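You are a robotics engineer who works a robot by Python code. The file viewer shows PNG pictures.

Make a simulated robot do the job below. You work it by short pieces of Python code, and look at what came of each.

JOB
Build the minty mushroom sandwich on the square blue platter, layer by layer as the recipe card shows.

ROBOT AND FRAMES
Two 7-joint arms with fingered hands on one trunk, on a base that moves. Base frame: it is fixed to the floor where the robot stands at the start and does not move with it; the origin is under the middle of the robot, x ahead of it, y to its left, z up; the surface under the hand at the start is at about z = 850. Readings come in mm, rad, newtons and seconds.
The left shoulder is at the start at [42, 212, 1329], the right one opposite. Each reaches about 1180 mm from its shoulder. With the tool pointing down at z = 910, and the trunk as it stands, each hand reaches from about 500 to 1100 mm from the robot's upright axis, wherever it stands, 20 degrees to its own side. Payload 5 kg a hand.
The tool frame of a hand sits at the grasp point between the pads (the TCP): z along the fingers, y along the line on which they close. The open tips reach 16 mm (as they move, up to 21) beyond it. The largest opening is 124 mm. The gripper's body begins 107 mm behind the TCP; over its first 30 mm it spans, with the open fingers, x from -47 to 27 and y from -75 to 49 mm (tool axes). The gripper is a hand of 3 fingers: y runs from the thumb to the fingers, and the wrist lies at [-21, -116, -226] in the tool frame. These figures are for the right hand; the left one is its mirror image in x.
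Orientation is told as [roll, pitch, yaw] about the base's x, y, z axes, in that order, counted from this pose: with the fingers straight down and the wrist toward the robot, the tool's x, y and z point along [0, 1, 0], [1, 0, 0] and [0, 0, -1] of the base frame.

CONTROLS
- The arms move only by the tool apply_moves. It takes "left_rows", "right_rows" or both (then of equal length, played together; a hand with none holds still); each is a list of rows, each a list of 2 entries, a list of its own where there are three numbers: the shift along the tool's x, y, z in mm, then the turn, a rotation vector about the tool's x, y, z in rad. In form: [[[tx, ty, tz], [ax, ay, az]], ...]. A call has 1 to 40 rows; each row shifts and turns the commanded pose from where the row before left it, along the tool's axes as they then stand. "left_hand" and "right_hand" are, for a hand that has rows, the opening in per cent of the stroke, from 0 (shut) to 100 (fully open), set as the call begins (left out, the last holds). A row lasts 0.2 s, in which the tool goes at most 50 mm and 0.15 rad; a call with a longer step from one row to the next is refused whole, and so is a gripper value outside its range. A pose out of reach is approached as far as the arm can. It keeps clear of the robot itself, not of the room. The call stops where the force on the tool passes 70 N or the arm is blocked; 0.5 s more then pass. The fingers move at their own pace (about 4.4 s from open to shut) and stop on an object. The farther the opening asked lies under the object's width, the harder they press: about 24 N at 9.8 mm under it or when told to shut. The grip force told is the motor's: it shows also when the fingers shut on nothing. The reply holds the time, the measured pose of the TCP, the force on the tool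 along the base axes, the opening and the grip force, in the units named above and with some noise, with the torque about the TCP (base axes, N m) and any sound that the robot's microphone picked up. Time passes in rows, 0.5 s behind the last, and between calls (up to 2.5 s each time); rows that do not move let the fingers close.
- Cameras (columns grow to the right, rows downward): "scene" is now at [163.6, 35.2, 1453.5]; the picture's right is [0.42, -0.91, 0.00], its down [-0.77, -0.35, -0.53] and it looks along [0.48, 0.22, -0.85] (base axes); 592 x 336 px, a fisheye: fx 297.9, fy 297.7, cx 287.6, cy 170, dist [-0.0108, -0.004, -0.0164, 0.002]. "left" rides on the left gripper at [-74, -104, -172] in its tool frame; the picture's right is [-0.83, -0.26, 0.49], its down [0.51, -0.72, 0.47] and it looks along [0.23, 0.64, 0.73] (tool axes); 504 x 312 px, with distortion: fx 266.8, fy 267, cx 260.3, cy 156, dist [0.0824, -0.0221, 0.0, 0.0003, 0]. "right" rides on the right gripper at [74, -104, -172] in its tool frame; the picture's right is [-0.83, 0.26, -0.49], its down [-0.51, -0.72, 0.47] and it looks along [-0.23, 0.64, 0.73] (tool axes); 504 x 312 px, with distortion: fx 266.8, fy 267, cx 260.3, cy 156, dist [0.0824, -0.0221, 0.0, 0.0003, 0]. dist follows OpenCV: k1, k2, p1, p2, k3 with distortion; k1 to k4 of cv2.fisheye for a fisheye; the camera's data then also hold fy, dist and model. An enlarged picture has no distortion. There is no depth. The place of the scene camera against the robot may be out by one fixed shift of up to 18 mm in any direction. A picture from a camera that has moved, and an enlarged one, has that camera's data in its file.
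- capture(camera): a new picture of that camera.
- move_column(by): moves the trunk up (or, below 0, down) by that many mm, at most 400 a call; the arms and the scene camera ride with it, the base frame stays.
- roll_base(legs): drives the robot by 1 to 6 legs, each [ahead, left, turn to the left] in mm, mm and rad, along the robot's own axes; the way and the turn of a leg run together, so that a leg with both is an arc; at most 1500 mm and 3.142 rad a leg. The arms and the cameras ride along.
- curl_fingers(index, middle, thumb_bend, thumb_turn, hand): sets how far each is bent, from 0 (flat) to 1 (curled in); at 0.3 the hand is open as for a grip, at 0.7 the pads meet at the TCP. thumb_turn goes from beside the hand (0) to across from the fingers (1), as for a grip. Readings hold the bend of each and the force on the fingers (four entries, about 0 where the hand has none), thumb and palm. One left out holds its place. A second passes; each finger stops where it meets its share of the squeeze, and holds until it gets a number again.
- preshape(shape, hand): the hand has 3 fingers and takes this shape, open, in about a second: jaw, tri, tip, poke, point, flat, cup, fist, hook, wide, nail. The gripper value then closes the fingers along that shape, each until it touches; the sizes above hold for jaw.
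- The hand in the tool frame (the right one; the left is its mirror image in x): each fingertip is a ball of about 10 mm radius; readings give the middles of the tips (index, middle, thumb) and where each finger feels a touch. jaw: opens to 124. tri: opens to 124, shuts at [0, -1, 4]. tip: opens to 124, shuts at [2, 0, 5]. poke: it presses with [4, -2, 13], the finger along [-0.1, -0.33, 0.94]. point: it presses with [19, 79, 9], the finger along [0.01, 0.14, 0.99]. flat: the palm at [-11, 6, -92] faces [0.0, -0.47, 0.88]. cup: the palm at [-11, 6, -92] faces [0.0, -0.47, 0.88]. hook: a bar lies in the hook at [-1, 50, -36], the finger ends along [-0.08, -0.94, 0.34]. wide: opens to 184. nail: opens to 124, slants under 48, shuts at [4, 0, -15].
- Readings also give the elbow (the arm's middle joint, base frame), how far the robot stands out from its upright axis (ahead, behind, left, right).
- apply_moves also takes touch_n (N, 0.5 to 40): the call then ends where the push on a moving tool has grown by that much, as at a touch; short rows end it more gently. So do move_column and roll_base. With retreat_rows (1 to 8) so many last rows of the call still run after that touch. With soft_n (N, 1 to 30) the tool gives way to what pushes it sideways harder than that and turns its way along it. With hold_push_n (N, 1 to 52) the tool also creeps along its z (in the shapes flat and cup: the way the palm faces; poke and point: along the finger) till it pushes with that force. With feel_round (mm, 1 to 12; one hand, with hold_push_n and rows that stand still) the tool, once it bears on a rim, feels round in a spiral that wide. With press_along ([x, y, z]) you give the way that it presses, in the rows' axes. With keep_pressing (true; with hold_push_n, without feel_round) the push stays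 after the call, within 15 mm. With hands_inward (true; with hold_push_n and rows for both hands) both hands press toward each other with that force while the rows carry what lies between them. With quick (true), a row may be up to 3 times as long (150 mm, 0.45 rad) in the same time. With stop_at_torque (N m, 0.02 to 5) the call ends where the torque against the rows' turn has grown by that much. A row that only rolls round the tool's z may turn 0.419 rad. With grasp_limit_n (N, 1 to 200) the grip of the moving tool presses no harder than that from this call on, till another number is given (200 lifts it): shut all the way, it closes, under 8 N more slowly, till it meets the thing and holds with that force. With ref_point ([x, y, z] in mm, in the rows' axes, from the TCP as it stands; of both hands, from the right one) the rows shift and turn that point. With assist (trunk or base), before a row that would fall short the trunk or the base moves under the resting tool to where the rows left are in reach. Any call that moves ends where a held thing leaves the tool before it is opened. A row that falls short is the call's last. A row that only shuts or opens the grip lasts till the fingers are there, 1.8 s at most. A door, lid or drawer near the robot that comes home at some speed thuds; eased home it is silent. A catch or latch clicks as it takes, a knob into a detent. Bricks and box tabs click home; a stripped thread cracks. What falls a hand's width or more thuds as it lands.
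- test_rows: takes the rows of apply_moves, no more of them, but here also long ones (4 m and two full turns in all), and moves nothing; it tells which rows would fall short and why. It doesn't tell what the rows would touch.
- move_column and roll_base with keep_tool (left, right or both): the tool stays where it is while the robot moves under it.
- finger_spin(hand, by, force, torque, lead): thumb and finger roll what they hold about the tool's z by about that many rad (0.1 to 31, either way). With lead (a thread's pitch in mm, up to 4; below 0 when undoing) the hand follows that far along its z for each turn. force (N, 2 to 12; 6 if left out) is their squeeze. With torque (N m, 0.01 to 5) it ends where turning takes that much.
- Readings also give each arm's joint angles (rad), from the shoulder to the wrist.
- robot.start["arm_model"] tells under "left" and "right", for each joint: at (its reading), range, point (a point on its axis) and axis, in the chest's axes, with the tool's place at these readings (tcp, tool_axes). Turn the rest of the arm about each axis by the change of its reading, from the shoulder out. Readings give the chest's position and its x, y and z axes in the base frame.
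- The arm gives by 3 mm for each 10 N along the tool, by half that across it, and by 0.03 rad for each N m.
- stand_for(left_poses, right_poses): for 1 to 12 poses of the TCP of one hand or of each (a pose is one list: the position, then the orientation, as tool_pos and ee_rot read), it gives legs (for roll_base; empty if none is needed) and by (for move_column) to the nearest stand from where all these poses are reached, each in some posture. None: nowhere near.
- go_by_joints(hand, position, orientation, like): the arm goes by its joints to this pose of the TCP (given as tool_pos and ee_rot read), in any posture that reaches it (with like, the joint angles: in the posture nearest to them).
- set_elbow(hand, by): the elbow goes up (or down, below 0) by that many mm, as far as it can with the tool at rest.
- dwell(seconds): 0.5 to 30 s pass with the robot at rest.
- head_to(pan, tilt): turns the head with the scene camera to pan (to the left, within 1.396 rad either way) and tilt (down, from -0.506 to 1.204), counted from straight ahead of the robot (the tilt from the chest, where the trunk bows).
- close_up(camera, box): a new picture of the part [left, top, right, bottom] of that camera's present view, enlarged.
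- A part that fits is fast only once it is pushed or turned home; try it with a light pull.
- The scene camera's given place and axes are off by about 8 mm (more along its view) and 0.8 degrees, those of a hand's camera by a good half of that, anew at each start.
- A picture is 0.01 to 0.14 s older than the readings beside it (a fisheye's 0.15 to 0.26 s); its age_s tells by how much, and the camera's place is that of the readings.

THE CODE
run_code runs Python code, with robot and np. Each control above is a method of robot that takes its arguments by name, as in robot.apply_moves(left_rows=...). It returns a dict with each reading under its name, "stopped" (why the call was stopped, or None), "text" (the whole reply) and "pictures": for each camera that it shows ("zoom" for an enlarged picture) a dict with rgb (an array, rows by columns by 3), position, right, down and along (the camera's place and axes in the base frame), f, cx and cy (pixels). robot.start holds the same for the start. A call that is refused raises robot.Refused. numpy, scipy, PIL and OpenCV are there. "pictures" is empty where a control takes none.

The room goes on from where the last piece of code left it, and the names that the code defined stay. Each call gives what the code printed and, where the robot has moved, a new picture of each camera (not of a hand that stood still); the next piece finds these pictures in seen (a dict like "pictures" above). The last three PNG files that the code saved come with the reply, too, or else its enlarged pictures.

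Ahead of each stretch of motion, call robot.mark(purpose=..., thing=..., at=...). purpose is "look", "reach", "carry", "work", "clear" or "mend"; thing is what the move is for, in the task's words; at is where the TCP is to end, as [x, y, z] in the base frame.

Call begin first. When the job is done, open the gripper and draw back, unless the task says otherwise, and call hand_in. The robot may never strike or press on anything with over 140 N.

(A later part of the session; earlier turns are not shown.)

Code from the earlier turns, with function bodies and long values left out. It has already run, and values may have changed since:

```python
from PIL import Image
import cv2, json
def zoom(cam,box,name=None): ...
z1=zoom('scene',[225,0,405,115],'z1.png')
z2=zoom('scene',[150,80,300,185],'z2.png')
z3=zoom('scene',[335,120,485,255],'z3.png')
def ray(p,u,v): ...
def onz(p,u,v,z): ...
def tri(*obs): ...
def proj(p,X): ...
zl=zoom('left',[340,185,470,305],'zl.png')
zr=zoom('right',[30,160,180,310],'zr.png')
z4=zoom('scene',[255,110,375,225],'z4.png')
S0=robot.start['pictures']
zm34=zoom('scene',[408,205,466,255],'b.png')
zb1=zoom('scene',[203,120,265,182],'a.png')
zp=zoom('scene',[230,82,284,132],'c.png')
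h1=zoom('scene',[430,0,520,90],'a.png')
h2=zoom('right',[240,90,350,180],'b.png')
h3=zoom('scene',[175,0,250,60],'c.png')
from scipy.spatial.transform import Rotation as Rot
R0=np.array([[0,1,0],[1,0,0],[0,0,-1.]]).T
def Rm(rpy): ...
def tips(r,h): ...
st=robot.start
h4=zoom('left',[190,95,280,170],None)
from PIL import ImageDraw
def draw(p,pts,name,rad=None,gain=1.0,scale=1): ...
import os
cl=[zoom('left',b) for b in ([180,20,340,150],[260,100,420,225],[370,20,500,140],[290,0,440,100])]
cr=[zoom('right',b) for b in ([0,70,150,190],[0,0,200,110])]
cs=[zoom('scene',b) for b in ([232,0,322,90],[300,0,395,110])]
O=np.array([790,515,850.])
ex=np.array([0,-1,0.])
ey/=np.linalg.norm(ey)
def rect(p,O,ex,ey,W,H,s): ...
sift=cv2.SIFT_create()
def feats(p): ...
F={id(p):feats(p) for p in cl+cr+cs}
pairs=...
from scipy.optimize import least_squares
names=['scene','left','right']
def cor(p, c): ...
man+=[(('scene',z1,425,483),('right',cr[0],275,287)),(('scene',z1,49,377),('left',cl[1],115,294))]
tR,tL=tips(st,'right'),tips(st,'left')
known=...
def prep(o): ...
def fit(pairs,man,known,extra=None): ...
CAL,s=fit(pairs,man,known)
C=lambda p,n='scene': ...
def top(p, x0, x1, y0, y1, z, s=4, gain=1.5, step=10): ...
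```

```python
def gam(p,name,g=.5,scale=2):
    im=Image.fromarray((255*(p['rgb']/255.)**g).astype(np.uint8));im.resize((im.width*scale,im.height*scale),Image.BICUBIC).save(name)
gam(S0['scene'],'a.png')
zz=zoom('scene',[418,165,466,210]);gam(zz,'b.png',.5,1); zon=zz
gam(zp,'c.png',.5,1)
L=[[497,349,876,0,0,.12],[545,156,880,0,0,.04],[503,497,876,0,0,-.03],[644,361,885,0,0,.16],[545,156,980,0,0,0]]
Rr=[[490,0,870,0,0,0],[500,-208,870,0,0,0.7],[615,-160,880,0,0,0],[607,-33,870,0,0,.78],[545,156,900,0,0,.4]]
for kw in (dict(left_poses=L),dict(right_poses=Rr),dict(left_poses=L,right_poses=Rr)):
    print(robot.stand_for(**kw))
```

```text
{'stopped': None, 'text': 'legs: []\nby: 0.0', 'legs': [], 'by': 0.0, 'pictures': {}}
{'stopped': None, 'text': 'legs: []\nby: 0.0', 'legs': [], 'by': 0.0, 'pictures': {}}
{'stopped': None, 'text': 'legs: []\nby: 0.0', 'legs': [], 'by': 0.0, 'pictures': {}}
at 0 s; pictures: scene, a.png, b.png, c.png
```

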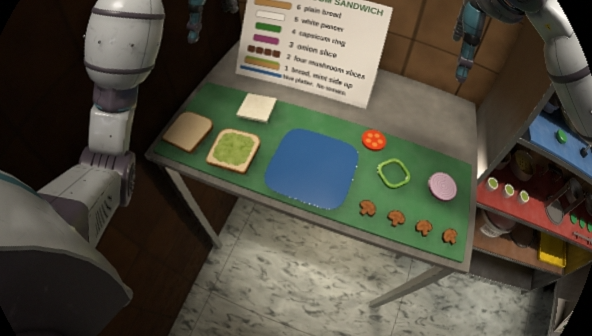

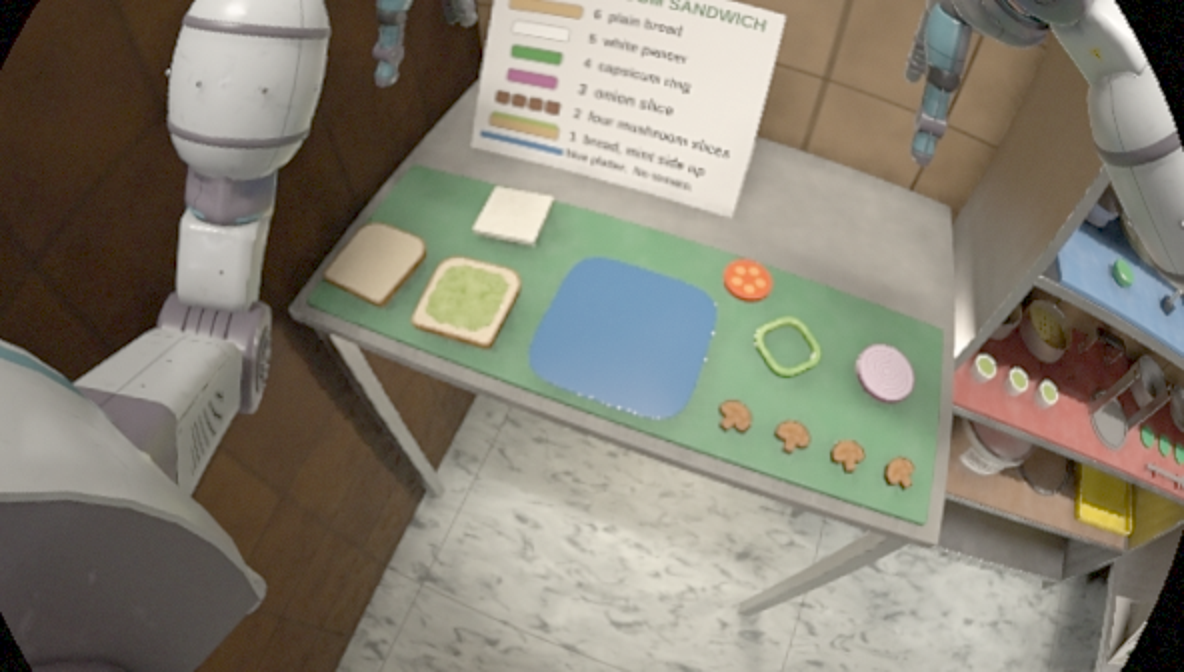

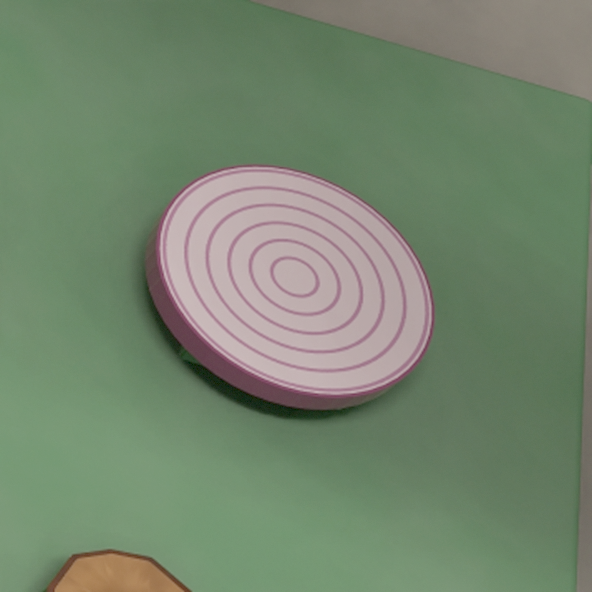

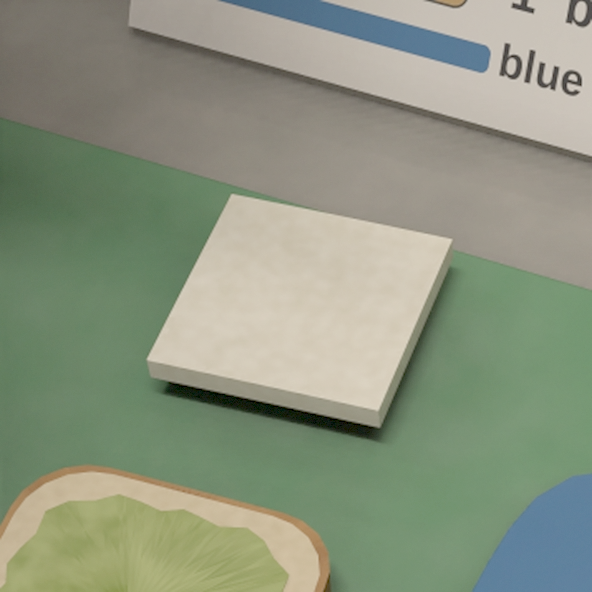

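```python
sc=C(S0['scene'])
print('wall',onz(sc,235,200,0),onz(sc,168,333,0))
print('shelf floor',onz(sc,532,290,0),onz(sc,470,275,0), 'table',onz(sc,467,270,853),onz(sc,475,103,853),onz(sc,145,155,853))
# arm model
AM=robot.start['arm_model']
def fk(h,q,r):
    m=AM[h];T=np.eye(4);pts=[]
    for i in range(7):
        p=np.array(m['point'][i]);a=np.array(m['axis'][i]);pts.append((T@np.r_[p,1])[:3])
        Rr=Rot.from_rotvec(a/np.linalg.norm(a)*(q[i]-m['at'][i])).as_matrix();M=np.eye(4);M[:3,:3]=Rr;M[:3,3]=p-Rr@p;T=T@M
    pts.append((T@np.r_[m['tcp'],1])[:3])
    A=np.array(r['chest axes']).T;c=np.array(r['chest position'])
    return np.array(pts)@A.T+c, A@T[:3,:3]@np.array(m['tool_axes']).T
for h in('left','right'): print(fk(h,st[h+'_joint angles'],st))
last=dict(st)
CMD={h:(np.array(st[h+'_tool_pos'],float),Rm(st[h+'_ee_rot'])) for h in('left','right')}
def mkrows(p0,R_0,wps,step=40,astep=.13,n=None,blend=0):
    # wps: list of (pos,rpy); corners are rounded by blend mm
    P=[p0]+[np.array(w[0],float) for w in wps];Rs=[R_0]+[Rm(w[1]) for w in wps]
    dp=[];dR=[]
    for i in range(len(wps)):
        rv=Rot.from_matrix(Rs[i].T@Rs[i+1]).as_rotvec()
        stp=wps[i][2] if len(wps[i])>2 else step
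        k=max(2,int(np.ceil(20*max(np.linalg.norm(P[i+1]-P[i])/stp,np.linalg.norm(rv)/astep))))
        for j in range(1,k+1):
            dp.append(P[i]+(P[i+1]-P[i])*j/k);dR.append(Rs[i]@Rot.from_rotvec(rv*j/k).as_matrix())
    N=n or int(np.ceil(len(dp)/20))
    idx=[int(round(len(dp)*j/N))-1 for j in range(1,N+1)]
    rows=[];p,R=p0,R_0
    for i in idx:
        rows.append([(R.T@(dp[i]-p)).tolist(),Rot.from_matrix(R.T@dR[i]).as_rotvec().tolist()]);p,R=dp[i],dR[i]
    return rows,(p,R)
def test(h,wps,**k):
    rows,_=mkrows(*CMD[h],wps,step=300,astep=1,**k)
    rows=[];p,R=CMD[h]
    for w in wps:
        q,Q=np.array(w[0],float),Rm(w[1]);rows.append([(R.T@(q-p)).tolist(),Rot.from_matrix(R.T@Q).as_rotvec().tolist()]);p,R=q,Q
    print(robot.test_rows(**{h+'_rows':rows})['text'])
test('left',[([497,349,960],[0,0,.12]),([497,349,876],[0,0,.12]),([497,349,930],[0,0,.12]),([545,156,930],[0,0,.04]),([545,156,880],[0,0,.04]),([545,156,980],[0,0,.04])])
test('left',[([497,349,960],[0,0,-1.45]),([497,349,876],[0,0,-1.45]),([497,349,930],[0,0,-1.45]),([545,156,930],[0,0,-1.53]),([545,156,880],[0,0,-1.53]),([545,156,980],[0,0,-1.53])])
test('right',[([490,0,960],[0,0,0]),([490,0,860],[0,0,0]),([545,156,930],[0,0,.04]),([520,180,880],[0,0,.04]),([500,-208,860],[0,0,.7]),([500,-208,860],[0,0,-.8])])
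test('right',[([490,0,960],[0,0,1.3]),([490,0,860],[0,0,1.3]),([545,156,930],[0,0,1.3]),([520,180,880],[0,0,1.57]),([500,-208,860],[0,0,2.3])])
```

```text
wall [691.6 620.3  -0. ] [-115.3  570.8    0. ]
shelf floor [  839.  -1302.2     0. ] [ 798.2 -765.9    0. ] table [ 442.8 -280.7  853. ] [1025.9 -254.1  853. ] [393.1 579.7 853. ]
(array([[  41.8,  127.2, 1328.7],
       [  41.8,  211. , 1328.7],
       [  98. ,  293.6, 1225.7],
       [ 257.7,  492.5, 1005.8],
       [ 359.8,  499.8, 1109.7],
       [ 522.8,  470.3, 1360.1],
       [ 556. ,  470.3, 1316.2],
       [ 638.8,  448.9, 1134.7]]), array([[-0.,  1.,  0.],
       [ 1.,  0., -0.],
       [ 0.,  0., -1.]]))
(array([[  41.8, -128.7, 1328.7],
       [  41.8, -212.4, 1328.7],
       [ 153.2, -296.6, 1295.8],
       [ 435.8, -468.1, 1231.2],
       [ 503.8, -352. , 1287.1],
       [ 574.5,  -87.6, 1410.7],
       [ 607.7,  -87.5, 1366.8],
       [ 690.7,  -66.2, 1185.4]]), array([[ 0.,  1.,  0.],
       [ 1., -0.,  0.],
       [ 0.,  0., -1.]]))
every row is in reach
left fingertips at the last pose, as now bent (base frame): [[616.0, 150.0, 976.0], [615.0, 175.0, 975.0], [473.0, 154.0, 978.0]]
every row is in reach
left fingertips at the last pose, as now bent (base frame): [[539.0, 85.0, 976.0], [564.0, 86.0, 975.0], [542.0, 228.0, 978.0]]
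every row is in reach
right fingertips at the last pose, as now bent (base frame): [[556.0, -254.0, 857.0], [539.0, -272.0, 856.0], [450.0, -157.0, 858.0]]
right hand would fall short: row 5 (row 5: joint 3, 5 at its end (1 is at the shoulder); short by 293.0 mm and 0.541 rad; another posture of the arm reaches the last pose; with assist the robot looks for a place from which the rows are in reach)
right fingertips at the last pose, as now bent (base frame): [[446.0, -162.0, 857.0], [464.0, -145.0, 855.0], [548.0, -263.0, 859.0]]
at 0 s; pictures: scene
```

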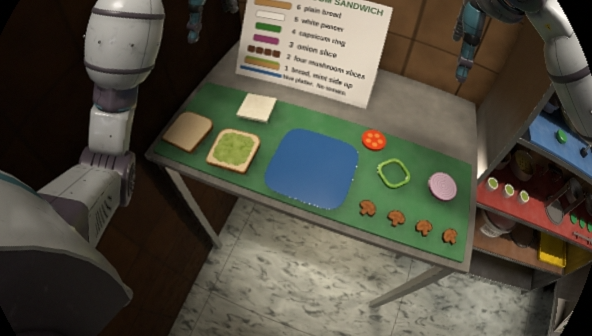

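```python
def sim(h,wps,r=None,shift=(0,0,0),q0=None,verbose=True):
    r=dict(r or last);q=np.array(q0 if q0 is not None else r[h+'_joint angles'],float)
    r['chest position']=np.array(r['chest position'])+shift
    P,R=fk(h,q,r);p=P[-1];rows,_=mkrows(p,R,wps,step=15,astep=.05);lim=np.array(AM[h]['range']);out=[]
    for w in wps:
        rows,_=mkrows(p,R,[w],step=15,astep=.05);ymax=-1e9
        for t,a in rows:
            p=p+R@t;R=R@Rot.from_rotvec(a).as_matrix()
            for it in range(3):
                P,Q=fk(h,q,r);e=np.r_[(p-P[-1])/1000,.3*Rot.from_matrix(R@Q.T).as_rotvec()];J=np.zeros((6,7))
                for j in range(7):
                    d=np.zeros(7);d[j]=1e-4;P2,Q2=fk(h,q+d,r);J[:,j]=np.r_[(P2[-1]-P[-1])/1000,.3*Rot.from_matrix(Q2@Q.T).as_rotvec()]/1e-4
                q=np.clip(q+J.T@np.linalg.solve(J@J.T+1e-5*np.eye(6),e),lim[:,0],lim[:,1])
            ymax=max(ymax,P[3,1],P[4,1])
        if verbose: print(w[0],'yaw',w[1][2],'elbow',P[3],'ymax %.0f'%ymax,'q',q.round(2).tolist(),'err %.1f'%np.linalg.norm(p-P[-1]))
    return q
for sh in((0,0,0),(-120,-100,0)):
  for yaw in(0,-1.57):
    print(sh,yaw)
    sim('left',[([497,349,960],[0,0,.12+yaw]),([497,349,876],[0,0,.12+yaw]),([545,156,900],[0,0,.04+yaw]),([644,361,885],[0,0,.16+yaw]),([545,156,920],[0,0,.04+yaw]),([497,490,880],[0,0,-.03+yaw])],shift=sh)
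print(robot.test_rows(left_rows=[[[0,0,10],[0,0,0]]]).keys())
```

```text
(0, 0, 0) 0
[497, 349, 960] yaw 0.12 elbow [ 51.3 411.6 893.1] ymax 495 q [0.24, 0.41, 0.24, 2.42, 0.4, -1.74, 0.25] err 0.0
[497, 349, 876] yaw 0.12 elbow [ -5.9 387.6 885.3] ymax 407 q [0.12, 0.36, 0.21, 2.33, 0.33, -1.52, 0.2] err 0.0
[545, 156, 900] yaw 0.04 elbow [ 96.  295.2 859.6] ymax 383 q [0.34, 0.19, -0.21, 2.31, 0.01, -1.69, 0.31] err 0.0
[644, 361, 885] yaw 0.16 elbow [142.  378.9 890.7] ymax 383 q [0.45, 0.35, 0.1, 2.02, 0.26, -1.53, 0.2] err 0.0
[545, 156, 920] yaw 0.04 elbow [111.5 296.7 861.9] ymax 375 q [0.38, 0.2, -0.21, 2.33, 0.03, -1.74, 0.32] err 0.0
[497, 490, 880] yaw -0.03 elbow [-17.  457.6 921.5] ymax 491 q [0.08, 0.51, 0.48, 2.13, 0.71, -1.42, -0.11] err 0.0
(0, 0, 0) -1.57
[497, 349, 960] yaw -1.4500000000000002 elbow [131.6 487.  946.8] ymax 504 q [0.44, 0.6, 0.21, 2.03, 1.37, -1.94, -1.0] err 0.0
[497, 349, 876] yaw -1.4500000000000002 elbow [ 96.1 471.1 929.3] ymax 493 q [0.35, 0.56, 0.18, 1.95, 1.27, -1.84, -1.14] err 0.0
[545, 156, 900] yaw -1.53 elbow [192.4 381.7 906.4] ymax 475 q [0.57, 0.38, -0.14, 1.99, 1.1, -1.84, -0.93] err 0.0
[644, 361, 885] yaw -1.4100000000000001 elbow [229.9 455.9 961.7] ymax 476 q [0.69, 0.54, 0.02, 1.59, 1.19, -1.81, -1.2] err 0.0
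[545, 156, 920] yaw -1.53 elbow [202.5 382.5 910.5] ymax 469 q [0.59, 0.38, -0.14, 2.01, 1.12, -1.86, -0.9] err 0.0
[497, 490, 880] yaw -1.6 elbow [104.3 531.1 976.9] ymax 571 q [0.38, 0.71, 0.27, 1.71, 1.4, -1.94, -1.46] err 0.0
(-120, -100, 0) 0
[497, 349, 960] yaw 0.12 elbow [ 22.  348.3 924.1] ymax 398 q [0.46, 0.5, 0.26, 2.05, 0.49, -1.63, 0.12] err 0.0
[497, 349, 876] yaw 0.12 elbow [-16.3 326.5 904.7] ymax 361 q [0.37, 0.45, 0.24, 1.98, 0.44, -1.46, 0.08] err 0.0
[545, 156, 900] yaw 0.04 elbow [ 60.6 244.  889.2] ymax 340 q [0.53, 0.29, -0.06, 2.02, 0.21, -1.58, 0.21] err 0.0
[644, 361, 885] yaw 0.16 elbow [119.7 314.1 941.8] ymax 340 q [0.69, 0.43, 0.1, 1.61, 0.35, -1.39, 0.07] err 0.0
[545, 156, 920] yaw 0.04 elbow [ 71.6 246.6 893.6] ymax 334 q [0.56, 0.29, -0.06, 2.04, 0.22, -1.62, 0.22] err 0.0
[497, 490, 880] yaw -0.03 elbow [-13.4 393.6 946.6] ymax 447 q [0.38, 0.6, 0.4, 1.73, 0.74, -1.38, -0.26] err 0.0
(-120, -100, 0) -1.57
[497, 349, 960] yaw -1.4500000000000002 elbow [ 104.3  412.1 1002.9] ymax 445 q [0.72, 0.67, 0.11, 1.59, 1.34, -1.93, -1.23] err 0.0
[497, 349, 876] yaw -1.4500000000000002 elbow [ 83.1 399.7 981.3] ymax 443 q [0.64, 0.64, 0.08, 1.51, 1.28, -1.84, -1.35] err 0.0
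[545, 156, 900] yaw -1.53 elbow [152.6 313.8 960.3] ymax 427 q [0.78, 0.45, -0.12, 1.61, 1.17, -1.82, -1.15] err 0.0
[644, 361, 885] yaw -1.4100000000000001 elbow [ 222.2  364.8 1054. ] ymax 413 q [1.04, 0.57, -0.1, 1.0, 1.15, -1.77, -1.5] err 0.0
[545, 156, 920] yaw -1.53 elbow [159.2 315.  965.2] ymax 408 q [0.8, 0.45, -0.12, 1.63, 1.18, -1.85, -1.12] err 0.0
[497, 490, 880] yaw -1.6 elbow [ 112.2  447.5 1044.8] ymax 513 q [0.79, 0.78, 0.04, 1.16, 1.31, -1.94, -1.73] err 0.0
dict_keys(['stopped', 'text', 'every row is in reach', 'left fingertips at the last pose, as now bent (base frame)', 'pictures'])
at 0 s; pictures: scene
```

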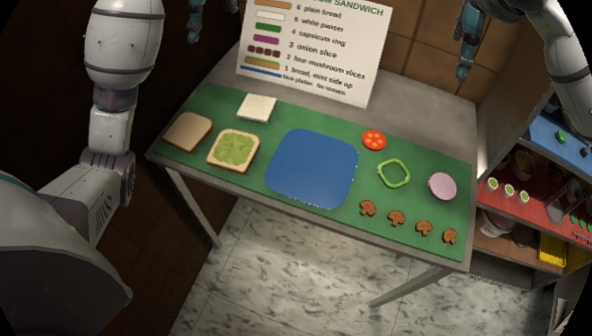

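```python
def show(r,h):
    global last
    last.update({k:v for k,v in r.items() if k!='pictures'})
    print('t',r.get('t'),'stopped:',r['stopped'])
    print({k[len(h)+1:]:(np.array(v).tolist() if not isinstance(v,(str,dict)) else v) for k,v in r.items() if k.startswith(h+'_')},'out',r.get('stands out'),'chest',r.get('chest position'),{k:v for k,v in r.items() if 'sound' in k or 'heard' in k})
def mv(h,wps,grip=None,step=40,astep=.13,n=None,still=0,**kw):
    rows,end=mkrows(*CMD[h],wps,step=step,astep=astep,n=n) if wps else ([],CMD[h])
    rows+=[[[0,0,0],[0,0,0]]]*still
    a={h+'_rows':rows,**kw}
    if grip is not None:a[h+'_hand']=grip
    r=robot.apply_moves(**a)
    meas=(np.array(r[h+'_tool_pos'],float),Rm(r[h+'_ee_rot']))
    CMD[h]=end if (not r['stopped'] and 'hold_push_n' not in kw and np.linalg.norm(meas[0]-end[0])<4) else meas
    show(r,h);return r
robot.mark(purpose='reach',thing='bread with mint',at=[498,347,878])
r=robot.preshape(shape='wide',hand='left');show(r,'left')
r=mv('left',[([498,347,955],[0,0,.12])],grip=76,step=35)
print(r['text'])
```

```text
t 0.9 stopped: None
{'tool_pos': [638.7, 448.8, 1133.8], 'ee_rot': [0.0, 0.001, 0.001], 'force': [0.0, -0.2, 0.1], 'ft_torque': [-0.02, 0.0, 0.04], 'gripper_width': 180.8, 'grasp_force': 0.0, 'shape': 'wide', 'bend': [0.16, 0.18, 0.0, 1.0], 'finger forces': [0.0, 0.0, 0.0, 0.0, 0.0, 0.1], 'fingertips': [[-9.0, 99.9, -17.2], [16.0, 98.4, -15.0], [-0.7, -102.5, -17.5]], 'joint angles': [0.801, 0.613, 0.215, 2.03, 0.674, -1.916, 0.105], 'elbow': [254.9, 492.8, 1005.2]} out [786.0, 260.0, 576.0, 558.0] chest [22.7, -0.7, 1334.7] {}
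t 1.9 stopped: stopped in row 3 (left hand): the arm was blocked (forearm on something outside); the commanded pose is now the measured one
{'tool_pos': [625.1, 436.0, 1116.1], 'ee_rot': [0.001, -0.001, 0.009], 'force': [-1.2, 0.6, 0.2], 'ft_torque': [-0.02, 0.0, 0.04], 'gripper_width': 153.7, 'grasp_force': 0.0, 'shape': 'wide', 'bend': [0.27, 0.26, 0.05, 1.0], 'finger forces': [0.0, 0.0, 0.0, 0.0, 0.1, 0.0], 'fingertips': [[-8.9, 81.7, -1.9], [16.6, 81.2, -1.8], [-0.1, -84.3, -4.0]], 'joint angles': [0.73, 0.656, 0.192, 2.08, 0.709, -1.866, 0.178], 'elbow': [230.5, 510.7, 1000.3]} out [785.0, 260.0, 594.0, 558.0] chest [21.6, -1.5, 1335.3] {}
t: 1.9
left_tool_pos: [625.1, 436.0, 1116.1]
left_ee_rot: [0.001, -0.001, 0.009]
left_force: [-1.2, 0.6, 0.2]
left_ft_torque: [-0.02, 0.0, 0.04]
left_gripper_width: 153.7
left_grasp_force: 0.0
left_shape: wide
left_bend: [0.27, 0.26, 0.05, 1.0]
left_finger forces: [0.0, 0.0, 0.0, 0.0, 0.1, 0.0]
left_fingertips: [[-8.9, 81.7, -1.9], [16.6, 81.2, -1.8], [-0.1, -84.3, -4.0]]
left_joint angles: [0.73, 0.656, 0.192, 2.08, 0.709, -1.866, 0.178]
left_elbow: [230.5, 510.7, 1000.3]
right_tool_pos: [688.9, -64.1, 1184.1]
right_ee_rot: [0.003, 0.0, -0.001]
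right_force: [0.0, 0.0, 0.0]
right_ft_torque: [0.01, 0.07, 0.02]
right_gripper_width: 123.5
right_grasp_force: 0.1
right_shape: jaw
right_bend: [0.3, 0.3, 0.3, 0.97]
right_finger forces: [0.0, 0.0, 0.1, 0.0, 0.0, 0.1]
right_fingertips: [[9.1, 70.7, 4.0], [-16.6, 72.1, 5.3], [0.0, -71.5, 2.2]]
right_joint angles: [1.585, 0.625, -1.037, 2.014, -2.271, 1.759, -2.026]
right_elbow: [436.2, -468.0, 1231.5]
left joints allow a turn about the tool's z of: [3.491, -2.269]
the left forearm leant on something, up to 40 N
trunk travel left (down, up): [-514.0, 50.0]
robot x, y, heading: [-2.4, 3.6, -0.002]
stands out: [785.0, 260.0, 594.0, 558.0]
chest position: [21.6, -1.5, 1335.3]
chest axes: [[0.9547, 0.0008, -0.2975], [-0.0005, 1.0, 0.0009], [0.2975, -0.0007, 0.9547]]
head pan, tilt: [0.431, 1.009]
stops so far: 1
stopped in row 3 (left hand): the arm was blocked (forearm on something outside); the commanded pose is now the measured one
at 2 s; pictures: scene, left
```

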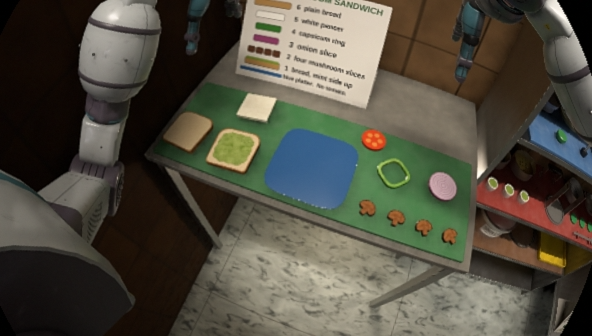

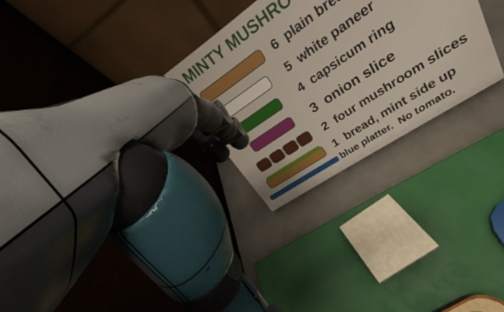

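```python
robot.mark(purpose='look',thing='free floor to the right, to stand farther from the wall',at=[625,436,1116])
r=robot.head_to(pan=-1.15,tilt=0.8)
print(r['text'][-420:])
pr=robot.capture(camera='scene')['pictures']['scene'];gam(pr,'a.png',.7)
for u,v in((478,185),(555,88)):
    o,d=ray(sc,u,v);print([ (o+d*(x-o[0])/d[0]) for x in(700,800)])
```

```text
-1.037, 2.014, -2.271, 1.758, -2.028]
right_elbow: [435.2, -471.9, 1227.7]
the left forearm leant on something, up to 9 N
trunk travel left (down, up): [-514.0, 50.0]
robot x, y, heading: [-2.3, 3.6, -0.002]
stands out: [786.0, 260.0, 594.0, 558.0]
chest position: [21.5, -1.2, 1335.3]
chest axes: [[0.9548, 0.0002, -0.2972], [0.0, 1.0, 0.0007], [0.2972, -0.0007, 0.9548]]
head pan, tilt: [-1.15, 0.799]
stops so far: 1
[array([ 700. , -284.2,  838. ]), array([ 800. , -346.7,  719.8])]
[array([ 700. , -281.8, 1217.5]), array([ 800. , -343.8, 1171.6])]
at 5 s; pictures: scene, left, a.png
```

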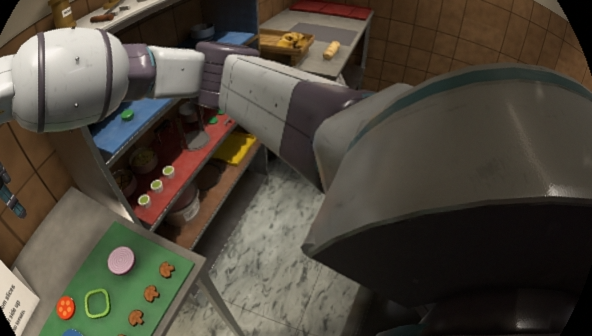

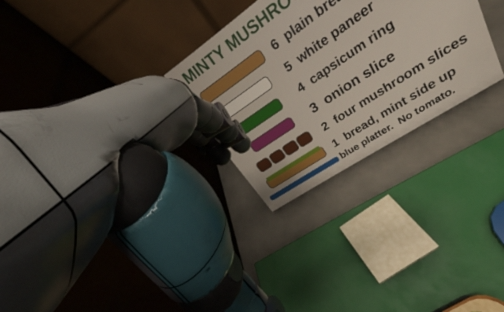

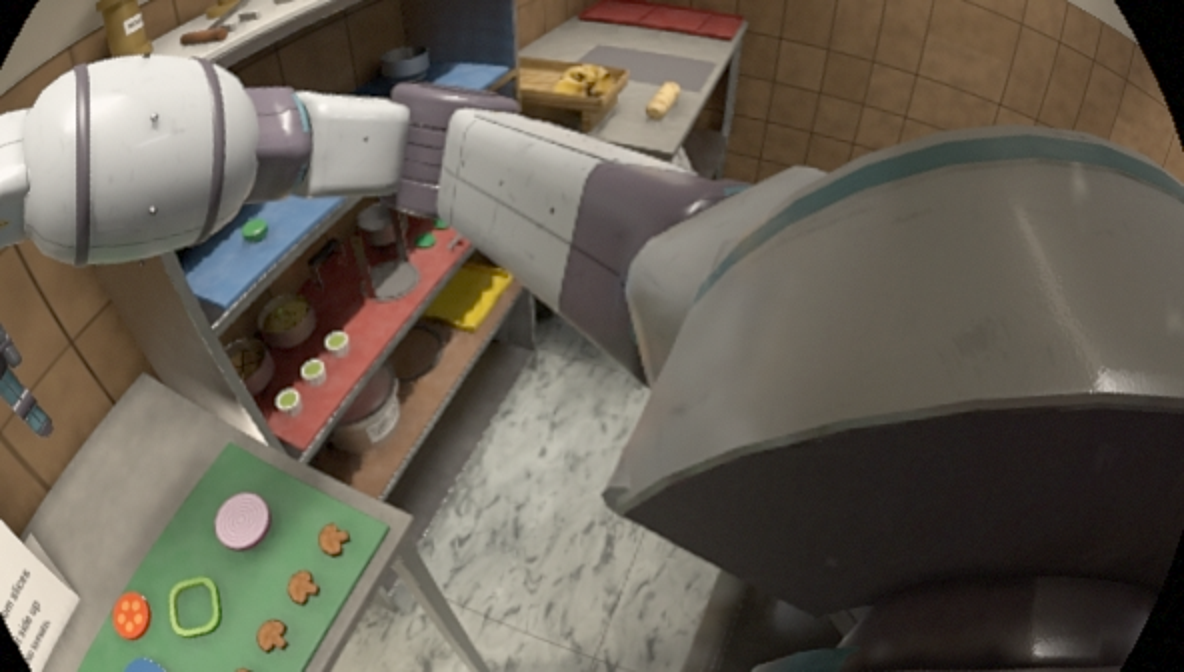

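```python
prc=C(pr)
print('blue shelf corner',tri((prc,107,165),(sc,521,140)))
print('cups',tri((prc,144,200),(sc,492.5,183)),tri((prc,168.5,171),(sc,524,195.5)))
print('far foot',onz(prc,268,176,0))
print('table corner',tri((prc,206,258),(sc,467,270)))
print('onion',tri((prc,121,260),(C(zon),295,276)))
def circ(h,tcp,yaw,shift):
    sh=np.array([42,212 if h=='left' else -212,1329.])+shift
    w=np.array(tcp)+Rm([0,0,yaw])@np.array([21 if h=='left' else -21,-116,-226.])
    a,b=480,443;d=np.linalg.norm(w-sh);u=(w-sh)/d;l=(a*a-b*b+d*d)/(2*d);rad=np.sqrt(max(a*a-l*l,0));c=sh+u*l
    return round(d),round(c[1]+rad*np.sqrt(1-u[1]**2)),round(c[0]+rad*np.sqrt(1-u[0]**2))
for sh in([-120,-180,0],[-120,-220,0],[-100,-240,0]):
    print(sh,[circ('left',p,y,sh) for p,y in(([498,347,950],.12),([545,156,900],0),([644,361,885],.16),([497,490,880],-.03),([497,490,960],-.03))],[circ('right',p,y,sh) for p,y in(([570,180,890],.78),([570,180,890],0),([500,-208,870],.85),([615,-160,880],0))])
```

```text
blue shelf corner (array([ 787.5, -345.6,  985.6]), [2.9078851622199307, 2.9078851622194963])
cups (array([ 891.7, -444.8,  662.5]), [4.016435858582915, 4.016435858582804]) (array([ 897.5, -606.7,  666.5]), [1.7743920116073215, 1.7743920116073224])
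far foot [  835.6 -1283.6     0. ]
table corner (array([ 486.9, -330.8,  763.1]), [3.9676782518175853, 3.967678251817528])
onion (array([ 667.8, -184.6,  820.6]), [3.616535574998399, 3.616535574998435])
[-120, -180, 0] [(581, 507, 394), (565, 464, 363), (723, 463, 401), (703, 507, 394), (682, 510, 398)] [(780, 55, 393), (795, 67, 376), (573, 11, 363), (654, 30, 386)]
[-120, -220, 0] [(604, 469, 399), (577, 435, 373), (742, 427, 402), (731, 467, 385), (710, 470, 392)] [(805, 13, 384), (823, 24, 361), (580, -14, 369), (668, -2, 393)]
[-100, -240, 0] [(601, 451, 421), (566, 424, 397), (736, 416, 422), (733, 449, 400), (713, 451, 407)] [(804, -1, 399), (825, 8, 373), (567, -21, 392), (658, -12, 415)]
at 5 s; pictures: none, as the robot has not moved
```

```python
robot.mark(purpose='mend',thing='stand clear of the left wall',at=[485,216,1116])
r=robot.roll_base(legs=[[-140,-220,0]]);show(r,'left');print(r['text'][-520:])
r=robot.head_to(pan=0.5,tilt=0.82);show(r,'left');show(r,'right');print(r['text'][-420:])
def sync(h):CMD[h]=(np.array(last[h+'_tool_pos'],float),Rm(last[h+'_ee_rot']))
sync('left');sync('right')
test('left',[([497,349,960],[0,0,.12]),([497,349,876],[0,0,.12]),([497,349,930],[0,0,.12]),([545,156,930],[0,0,.04]),([545,156,876],[0,0,.04]),([644,361,885],[0,0,.16]),([497,490,876],[0,0,-.03])])
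test('right',[([490,0,960],[0,0,-.4]),([490,0,850],[0,0,-.4]),([570,182,870],[0,0,.78]),([570,182,870],[0,0,0]),([500,-208,850],[0,0,.85]),([615,-160,880],[0,0,.5])])
```

```text
t 7.9 stopped: None
{'tool_pos': [485.4, 216.7, 1118.7], 'ee_rot': [0.001, -0.001, 0.007], 'force': [0.1, 0.2, -0.2], 'ft_torque': [0.02, -0.02, 0.0], 'gripper_width': 138.9, 'grasp_force': 0.1, 'shape': 'wide', 'bend': [0.28, 0.27, 0.14, 0.97], 'finger forces': [0.0, 0.1, 0.1, 0.0, 0.0, 0.0], 'fingertips': [[-9.7, 79.0, -0.3], [15.9, 78.8, -0.6], [0.6, -80.6, -2.0]], 'joint angles': [0.731, 0.654, 0.192, 2.082, 0.709, -1.868, 0.18], 'elbow': [91.4, 289.2, 1003.1]} out [786.0, 260.0, 594.0, 558.0] chest [-118.7, -219.5, 1334.1] {}
1, 70.7, 4.0], [-16.6, 72.1, 5.3], [0.0, -71.5, 2.2]]
right_joint angles: [1.585, 0.625, -1.037, 2.014, -2.271, 1.758, -2.028]
right_elbow: [293.5, -685.1, 1231.8]
the left forearm leant on something, up to 6 N
trunk travel left (down, up): [-514.0, 50.0]
robot x, y, heading: [-135.5, -218.5, -0.003]
stands out: [786.0, 260.0, 594.0, 558.0]
chest position: [-118.7, -219.5, 1334.1]
chest axes: [[0.9548, -0.0008, -0.2971], [0.001, 1.0, 0.0004], [0.2971, -0.0007, 0.9548]]
head pan, tilt: [-1.15, 0.799]
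stops so far: 1
t 10.0 stopped: None
{'tool_pos': [485.7, 217.2, 1118.3], 'ee_rot': [-0.001, -0.001, 0.007], 'force': [0.2, 0.3, 0.1], 'ft_torque': [0.0, 0.01, 0.0], 'gripper_width': 138.9, 'grasp_force': 0.0, 'shape': 'wide', 'bend': [0.28, 0.27, 0.14, 0.97], 'finger forces': [0.0, 0.1, 0.0, 0.0, 0.0, 0.0], 'fingertips': [[-9.7, 79.0, -0.3], [15.9, 78.8, -0.6], [0.6, -80.6, -2.0]], 'joint angles': [0.731, 0.654, 0.192, 2.082, 0.709, -1.868, 0.18], 'elbow': [91.4, 289.2, 1003.1]} out [786.0, 260.0, 595.0, 557.0] chest [-118.3, -219.0, 1334.1] {}
t 10.0 stopped: None
{'tool_pos': [548.7, -283.5, 1184.6], 'ee_rot': [0.003, 0.0, -0.001], 'force': [0.5, -0.1, 0.4], 'ft_torque': [0.01, 0.05, 0.01], 'gripper_width': 123.5, 'grasp_force': 0.1, 'shape': 'jaw', 'bend': [0.3, 0.3, 0.3, 0.97], 'finger forces': [0.0, 0.0, 0.1, 0.1, 0.0, 0.1], 'fingertips': [[9.1, 70.7, 4.0], [-16.6, 72.1, 5.3], [0.0, -71.5, 2.2]], 'joint angles': [1.585, 0.625, -1.037, 2.014, -2.271, 1.758, -2.028], 'elbow': [296.7, -687.4, 1231.9]} out [786.0, 260.0, 595.0, 557.0] chest [-118.3, -219.0, 1334.1] {}
]]
right_joint angles: [1.585, 0.625, -1.037, 2.014, -2.271, 1.758, -2.028]
right_elbow: [296.7, -687.4, 1231.9]
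trunk travel left (down, up): [-514.0, 50.0]
robot x, y, heading: [-135.5, -218.6, -0.003]
stands out: [786.0, 260.0, 595.0, 557.0]
chest position: [-118.3, -219.0, 1334.1]
chest axes: [[0.9547, -0.0008, -0.2975], [0.0009, 1.0, 0.0], [0.2975, -0.0003, 0.9547]]
head pan, tilt: [0.499, 0.819]
stops so far: 1
every row is in reach
left fingertips at the last pose, as now bent (base frame): [[576.0, 479.0, 876.0], [577.0, 504.0, 875.0], [417.0, 493.0, 877.0]]
every row is in reach
right fingertips at the last pose, as now bent (base frame): [[674.0, -119.0, 876.0], [687.0, -140.0, 875.0], [553.0, -195.0, 878.0]]
at 10 s; pictures: scene, right, left
```

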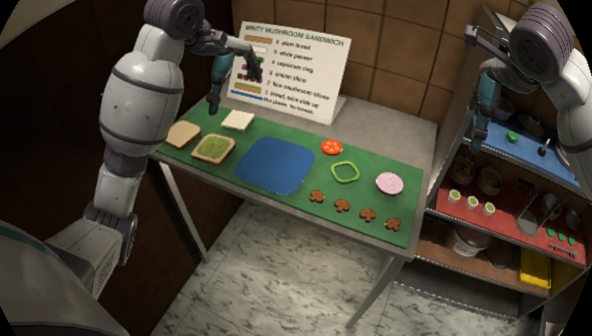

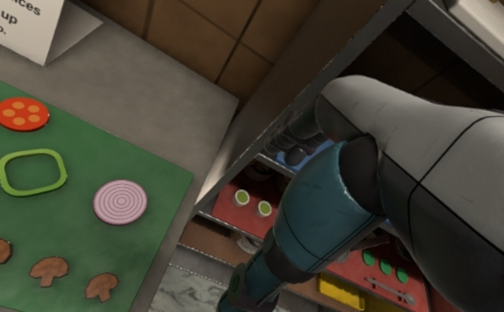

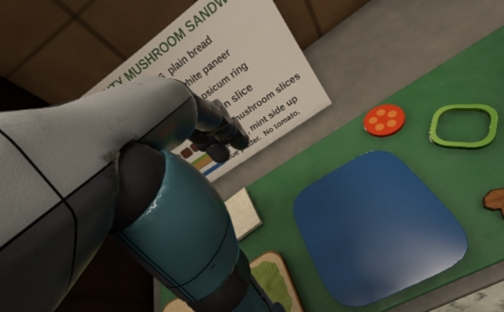

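```python
S1=dict(seen);st1=dict(last)
r1=zoom('right',[0,130,160,235],'a.png')
r2=zoom('right',[0,228,135,311],'b.png')
l1=zoom('left',[350,80,503,175],'c.png')
```

```text
at 10 s; pictures: a.png, b.png, c.png
```

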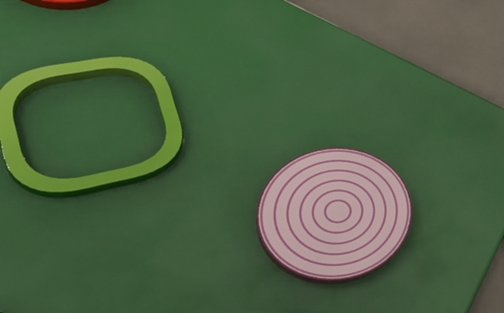

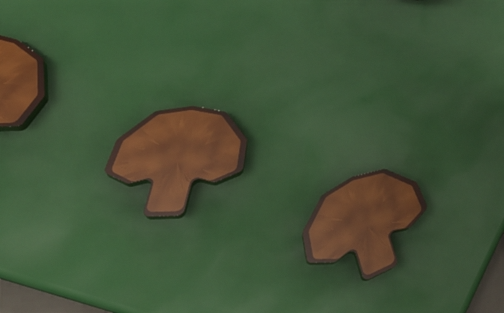

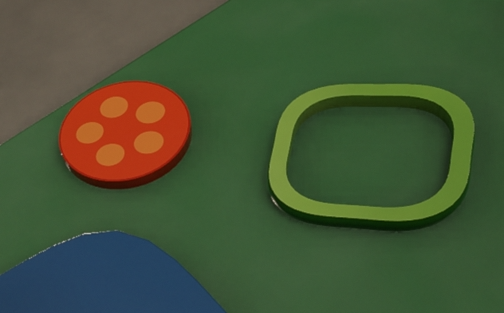

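```python
s1=zoom('scene',[160,85,260,175],'a.png')
s2=zoom('scene',[303,130,413,240],'b.png')
s3=zoom('scene',[450,100,510,160],'c.png')
```

```text
at 10 s; pictures: a.png, b.png, c.png
```

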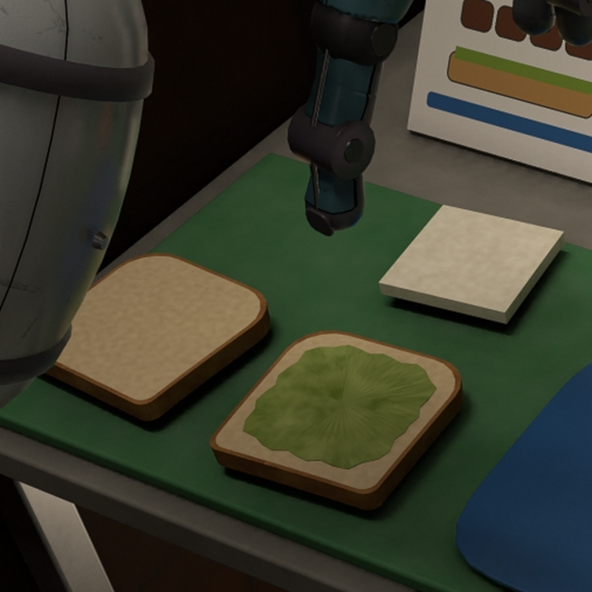

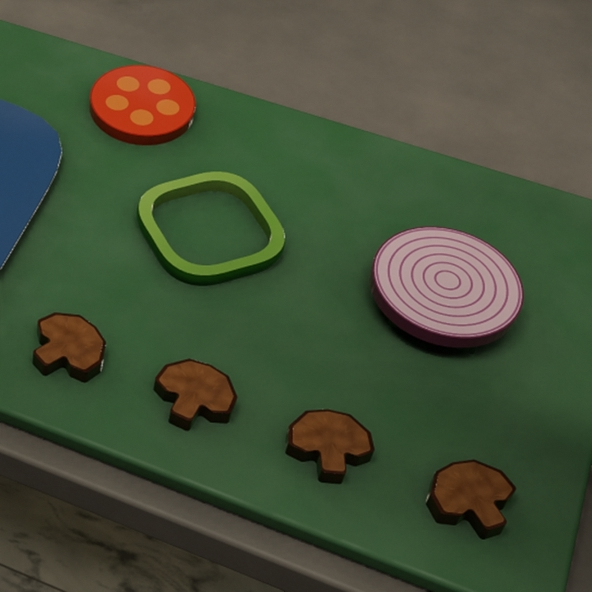

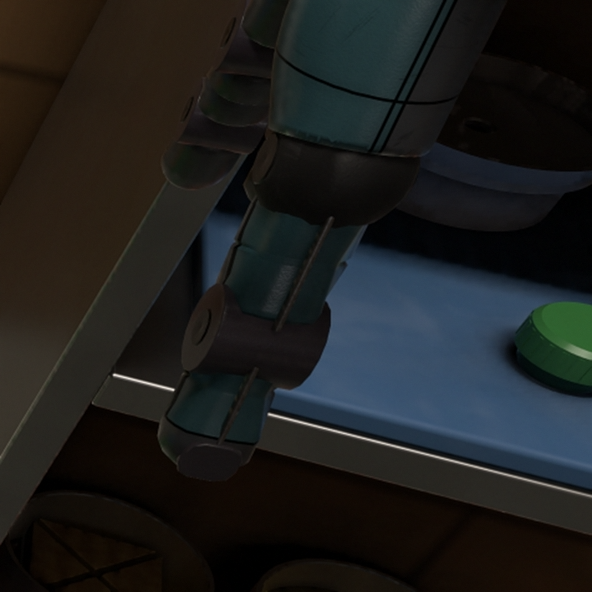

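```python
TR={}
def add(name,g,p,u,v,stand=1):TR.setdefault(name,[]).append((g,p,u,v,stand))
for i,(a,b,c) in enumerate(zip([(232,194),(453,239),(379,411),(147,360)],[(126,132),(253,44),(384,178),(233,276)],[(442,205),(564,231),(508,313),(380,283)])):
    add('pan%d'%i,'scene',zp,*a,0);add('pan%d'%i,'left',zl,*b,0);add('pan%d'%i,'scene1',s1,*c)
for i,(a,b,c,d) in enumerate(zip([(113,120),(136,121),(145,139),(128,149),(108,137)],[(188,168),(217,170),(220,196),(192,211),(172,193)],[(128,83.5),(159,86.5),(167.5,107),(142,117),(117,102.5)],[(114,107),(150,112),(148.5,142),(110,155),(89.5,132.5)])):
    add('tom%d'%i,'scene',z3,*a,0);add('tom%d'%i,'right',zr,*b,0);add('tom%d'%i,'scene1',s2,*c);add('tom%d'%i,'left',l1,*d)
add('onion','scene',zon,295,276,0);add('onion','right',r1,337,211);add('onion','scene1',s2,448,280)
add('m3stemR','scene',zm34,188,315,0);add('m3stemR','right',r2,184,216);add('m3stemR','scene1',s2,346,473)
add('m3stemL','scene',zm34,143,315,0);add('m3stemL','right',r2,145,215);add('m3stemL','scene1',s2,321,474)
add('m4sh','scene',zm34,478,329,0);add('m4sh','right',r2,426,207);add('m4sh','scene1',s2,516,489)
add('m4stem','scene',zm34,472,398,0);add('m4stem','right',r2,397,264);add('m4stem','scene1',s2,507,521)
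add('mintA','scene',zb1,462,241,0);add('mintA','scene1',s1,435,389)
add('mintB','scene',zb1,336,412,0);add('mintB','scene1',s1,350,468)
add('mintC','scene',zb1,139,344,0);add('mintC','scene1',s1,243,432)
add('cardL','scene',z1,49,377,0);add('cardL','left',cl[1],115,294,0);add('cardL','scene1',s1,407,131)
add('cardR','scene',z1,425,483,0);add('cardR','right',cr[0],275,287,0)
tR1,tL1=tips(st1,'right'),tips(st1,'left')
KN=[(g,p,u,v,X,1.5) for g,p,u,v,X in known]+[('scene1',s1,335,207,tL1[2],1.5),('scene1',s3,207,436,tR1[2],1.5),('scene1',s3,196,157,tR1[0],1.5)]
G=['scene','scene1','left','right']
def prep2(g,p,u,v):
    q=cor(p,np.zeros(6));A=np.stack([q['right'],q['down'],q['along']],1);oo,d=ray(q,u,v);return G.index(g),oo,A,A.T@d
ZK={}
def ba(verbose=True):
    global CAL,ODO,PT
    PP=[(prep2(*a),prep2(*b)) for a,b in pairs[::2]];TT={k:[(prep2(*o[:4]),o[4]) for o in v] for k,v in TR.items() if len(v)>1};KK=[(prep2(*k[:4]),k[4],k[5]) for k in KN]
    def res(x,out=None):
        Cc=x[:24].reshape(4,6);Rs=[Rot.from_rotvec(c[3:]).as_matrix() for c in Cc];Ro=Rot.from_rotvec([0,0,x[26]]).as_matrix();to=np.r_[x[24:26],0]
        def rr(t,stand=1):
            i,o,A,d=t;o,d=o+A@Cc[i,:3],A@Rs[i]@d
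            return (o,d) if stand else (Ro@o+to,Ro@d)
        r=[]
        for a,b in PP:
            (o1,d1),(o2,d2)=rr(a),rr(b);n=np.cross(d1,d2);r.append((o2-o1)@n/np.linalg.norm(n)/1.5)
        for k,v in TT.items():
            rs=[rr(*o) for o in v];Ms=[np.eye(3)-np.outer(d,d) for o,d in rs];X=np.linalg.solve(sum(Ms),sum(M@o for M,(o,d) in zip(Ms,rs)))
            e=[M@(X-o) for M,(o,d) in zip(Ms,rs)];r+=list(np.concatenate(e)/.8)
            if k in ZK:r.append((X[2]-ZK[k][0])/ZK[k][1])
            if out is not None:out[k]=(X,np.linalg.norm(e,axis=1))
        for k,X,w in KK:
            o,d=rr(k);r+=list(np.cross(X-o,d)/w)
        for i in(0,1):r+=list(Cc[i]/[10,10,12,.012,.012,.012])
        r+=list((Cc[0]-Cc[1])/[3,3,3,.003,.003,.003])
        for i in(2,3):r+=list(Cc[i]/[3,3,4,.006,.006,.006])
        r+=list(x[24:]/[4,4,.004])
        return np.array(r)
    s=least_squares(res,np.zeros(27),x_scale=[1,1,1,.002,.002,.002]*4+[1,1,.002])
    CAL=dict(zip(G,s.x[:24].reshape(4,6)));ODO=s.x[24:];PT={};res(s.x,PT)
    if verbose:
        for n in G: print(n,CAL[n][:3],np.degrees(CAL[n][3:]).round(2).tolist())
        print('odo',ODO.round(4).tolist(),'cost',s.cost)
        for k,v in PT.items():print(k,*v)
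ba()
def C0(p,n='scene'):
    q=C(p,n);Ro=Rot.from_rotvec([0,0,ODO[2]]).as_matrix()
    for k in('position','right','down','along'):q[k]=Ro@q[k]
    q['position']=q['position']+np.r_[ODO[:2],0];return q
```

```text
scene [ -0.3 -11.    8. ] [0.28, -0.77, -0.51]
scene1 [-1.2 -8.1  8.7] [0.27, -0.69, -0.18]
left [-0.6 -3.9 -4.3] [-0.01, 0.8, -1.07]
right [ -0.2  -0.1 -15.2] [-0.34, -0.34, -0.18]
odo [-5.6304, -2.8839, -0.0036] cost 750.3271309812885
pan0 [662.7 394.1 902.6] [0.7 0.4 0.8]
pan1 [676.4 312.9 902.1] [0.7 0.2 0.6]
pan2 [596.2 299.9 900. ] [0.5 0.3 0.8]
pan3 [582.6 381.3 900.8] [0.5 0.1 0.4]
tom0 [667.9  47.  900.2] [ 5.4  5.2  4.3 10. ]
tom1 [672.6  30.8 895.3] [ 4.1  7.2  1.1 11.4]
tom2 [666.4  24.6 882.5] [4.  2.  4.6 9.9]
tom3 [657.6  37.4 880.1] [ 5.   6.7  2.9 11.6]
tom4 [659.1  51.2 890.7] [ 4.2  3.6  3.9 11.2]
onion [ 602.4 -157.8  899.1] [0.1 0.6 0.5]
m3stemR [ 471.4 -148.8  887.7] [0.5 0.6 0.1]
m3stemL [ 467.5 -138.3  884.9] [0.4 0.2 0.3]
m4sh [ 502.1 -220.7  886.7] [0.4 0.5 0.2]
m4stem [ 481.5 -221.4  887.5] [0.6 0.2 0.5]
mintA [515.6 289.1 909.7] [0.3 0.3]
mintB [446.3 293.1 907.1] [0.5 0.5]
mintC [441.7 360.3 906.5] [0.4 0.4]
cardL [747.9 491.6 879.4] [0.5 0.2 0.6]
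cardR [773.4  87.3 874. ] [0.1 0.1]
at 10 s; pictures: none, as the robot has not moved
```

```python
for i,d in enumerate([(89.5,132.5),(114,107),(150,112),(148.5,142),(110,155)]):TR['tom%d'%i][-1]=('left',l1,*d,1)
ba()
zb=np.mean([PT[k][0][2] for k in('mintA','mintB','mintC')])
top(C0(zb1),425,575,270,420,zb,5).save('a.png')
top(C(s1,'scene1'),425,575,270,420,zb,5).save('b.png')
```

```text
scene [ -4.1 -12.8   3.8] [-0.18, -0.6, -0.2]
scene1 [ -3.2 -11.3   5. ] [-0.13, -0.57, -0.08]
left [ 0.5 -3.3  1.9] [0.14, -0.22, -0.39]
right [ 0.  -0.8 -7.1] [-0.15, -0.1, -0.17]
odo [0.5883, 0.671, 0.0003] cost 17.64595942018223
pan0 [679.3 410.2 883.7] [0.3 0.3 0.5]
pan1 [693.1 326.2 883.6] [0.3 0.1 0.3]
pan2 [610.1 312.8 882.2] [0.5 0.5 1. ]
pan3 [596.  396.7 883.2] [0.3 0.1 0.4]
tom0 [691.5  56.5 869.2] [0.1 0.1 0.2 0.1]
tom1 [698.4  38.7 869.1] [0.2 0.2 0.2 0.2]
tom2 [683.3  26.8 869.4] [0.4 0.3 0.2 0.3]
tom3 [667.2  37.  869.7] [0.3 0.2 0.1 0.2]
tom4 [672.5  55.5 869. ] [0.4 0.2 0.3 0.1]
onion [ 614.7 -159.4  883.5] [0.4 0.5 0.7]
m3stemR [ 480.5 -150.2  871.3] [0.6 0.8 0.2]
m3stemL [ 476.5 -139.3  868.4] [0.5 0.3 0.3]
m4sh [ 511.7 -224.   871. ] [0.5 0.8 0.4]
m4stem [ 490.6 -224.8  871.8] [0.6 0.3 0.3]
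mintA [529.1 303.7 890. ] [0.3 0.3]
mintB [457.2 308.  887.7] [0.6 0.6]
mintC [452.9 378.  886.5] [0.2 0.2]
cardL [771.5 514.2 855. ] [0.5 0.  0.5]
cardR [794.   93.4 853.6] [0.3 0.3]
at 10 s; pictures: a.png, b.png
```

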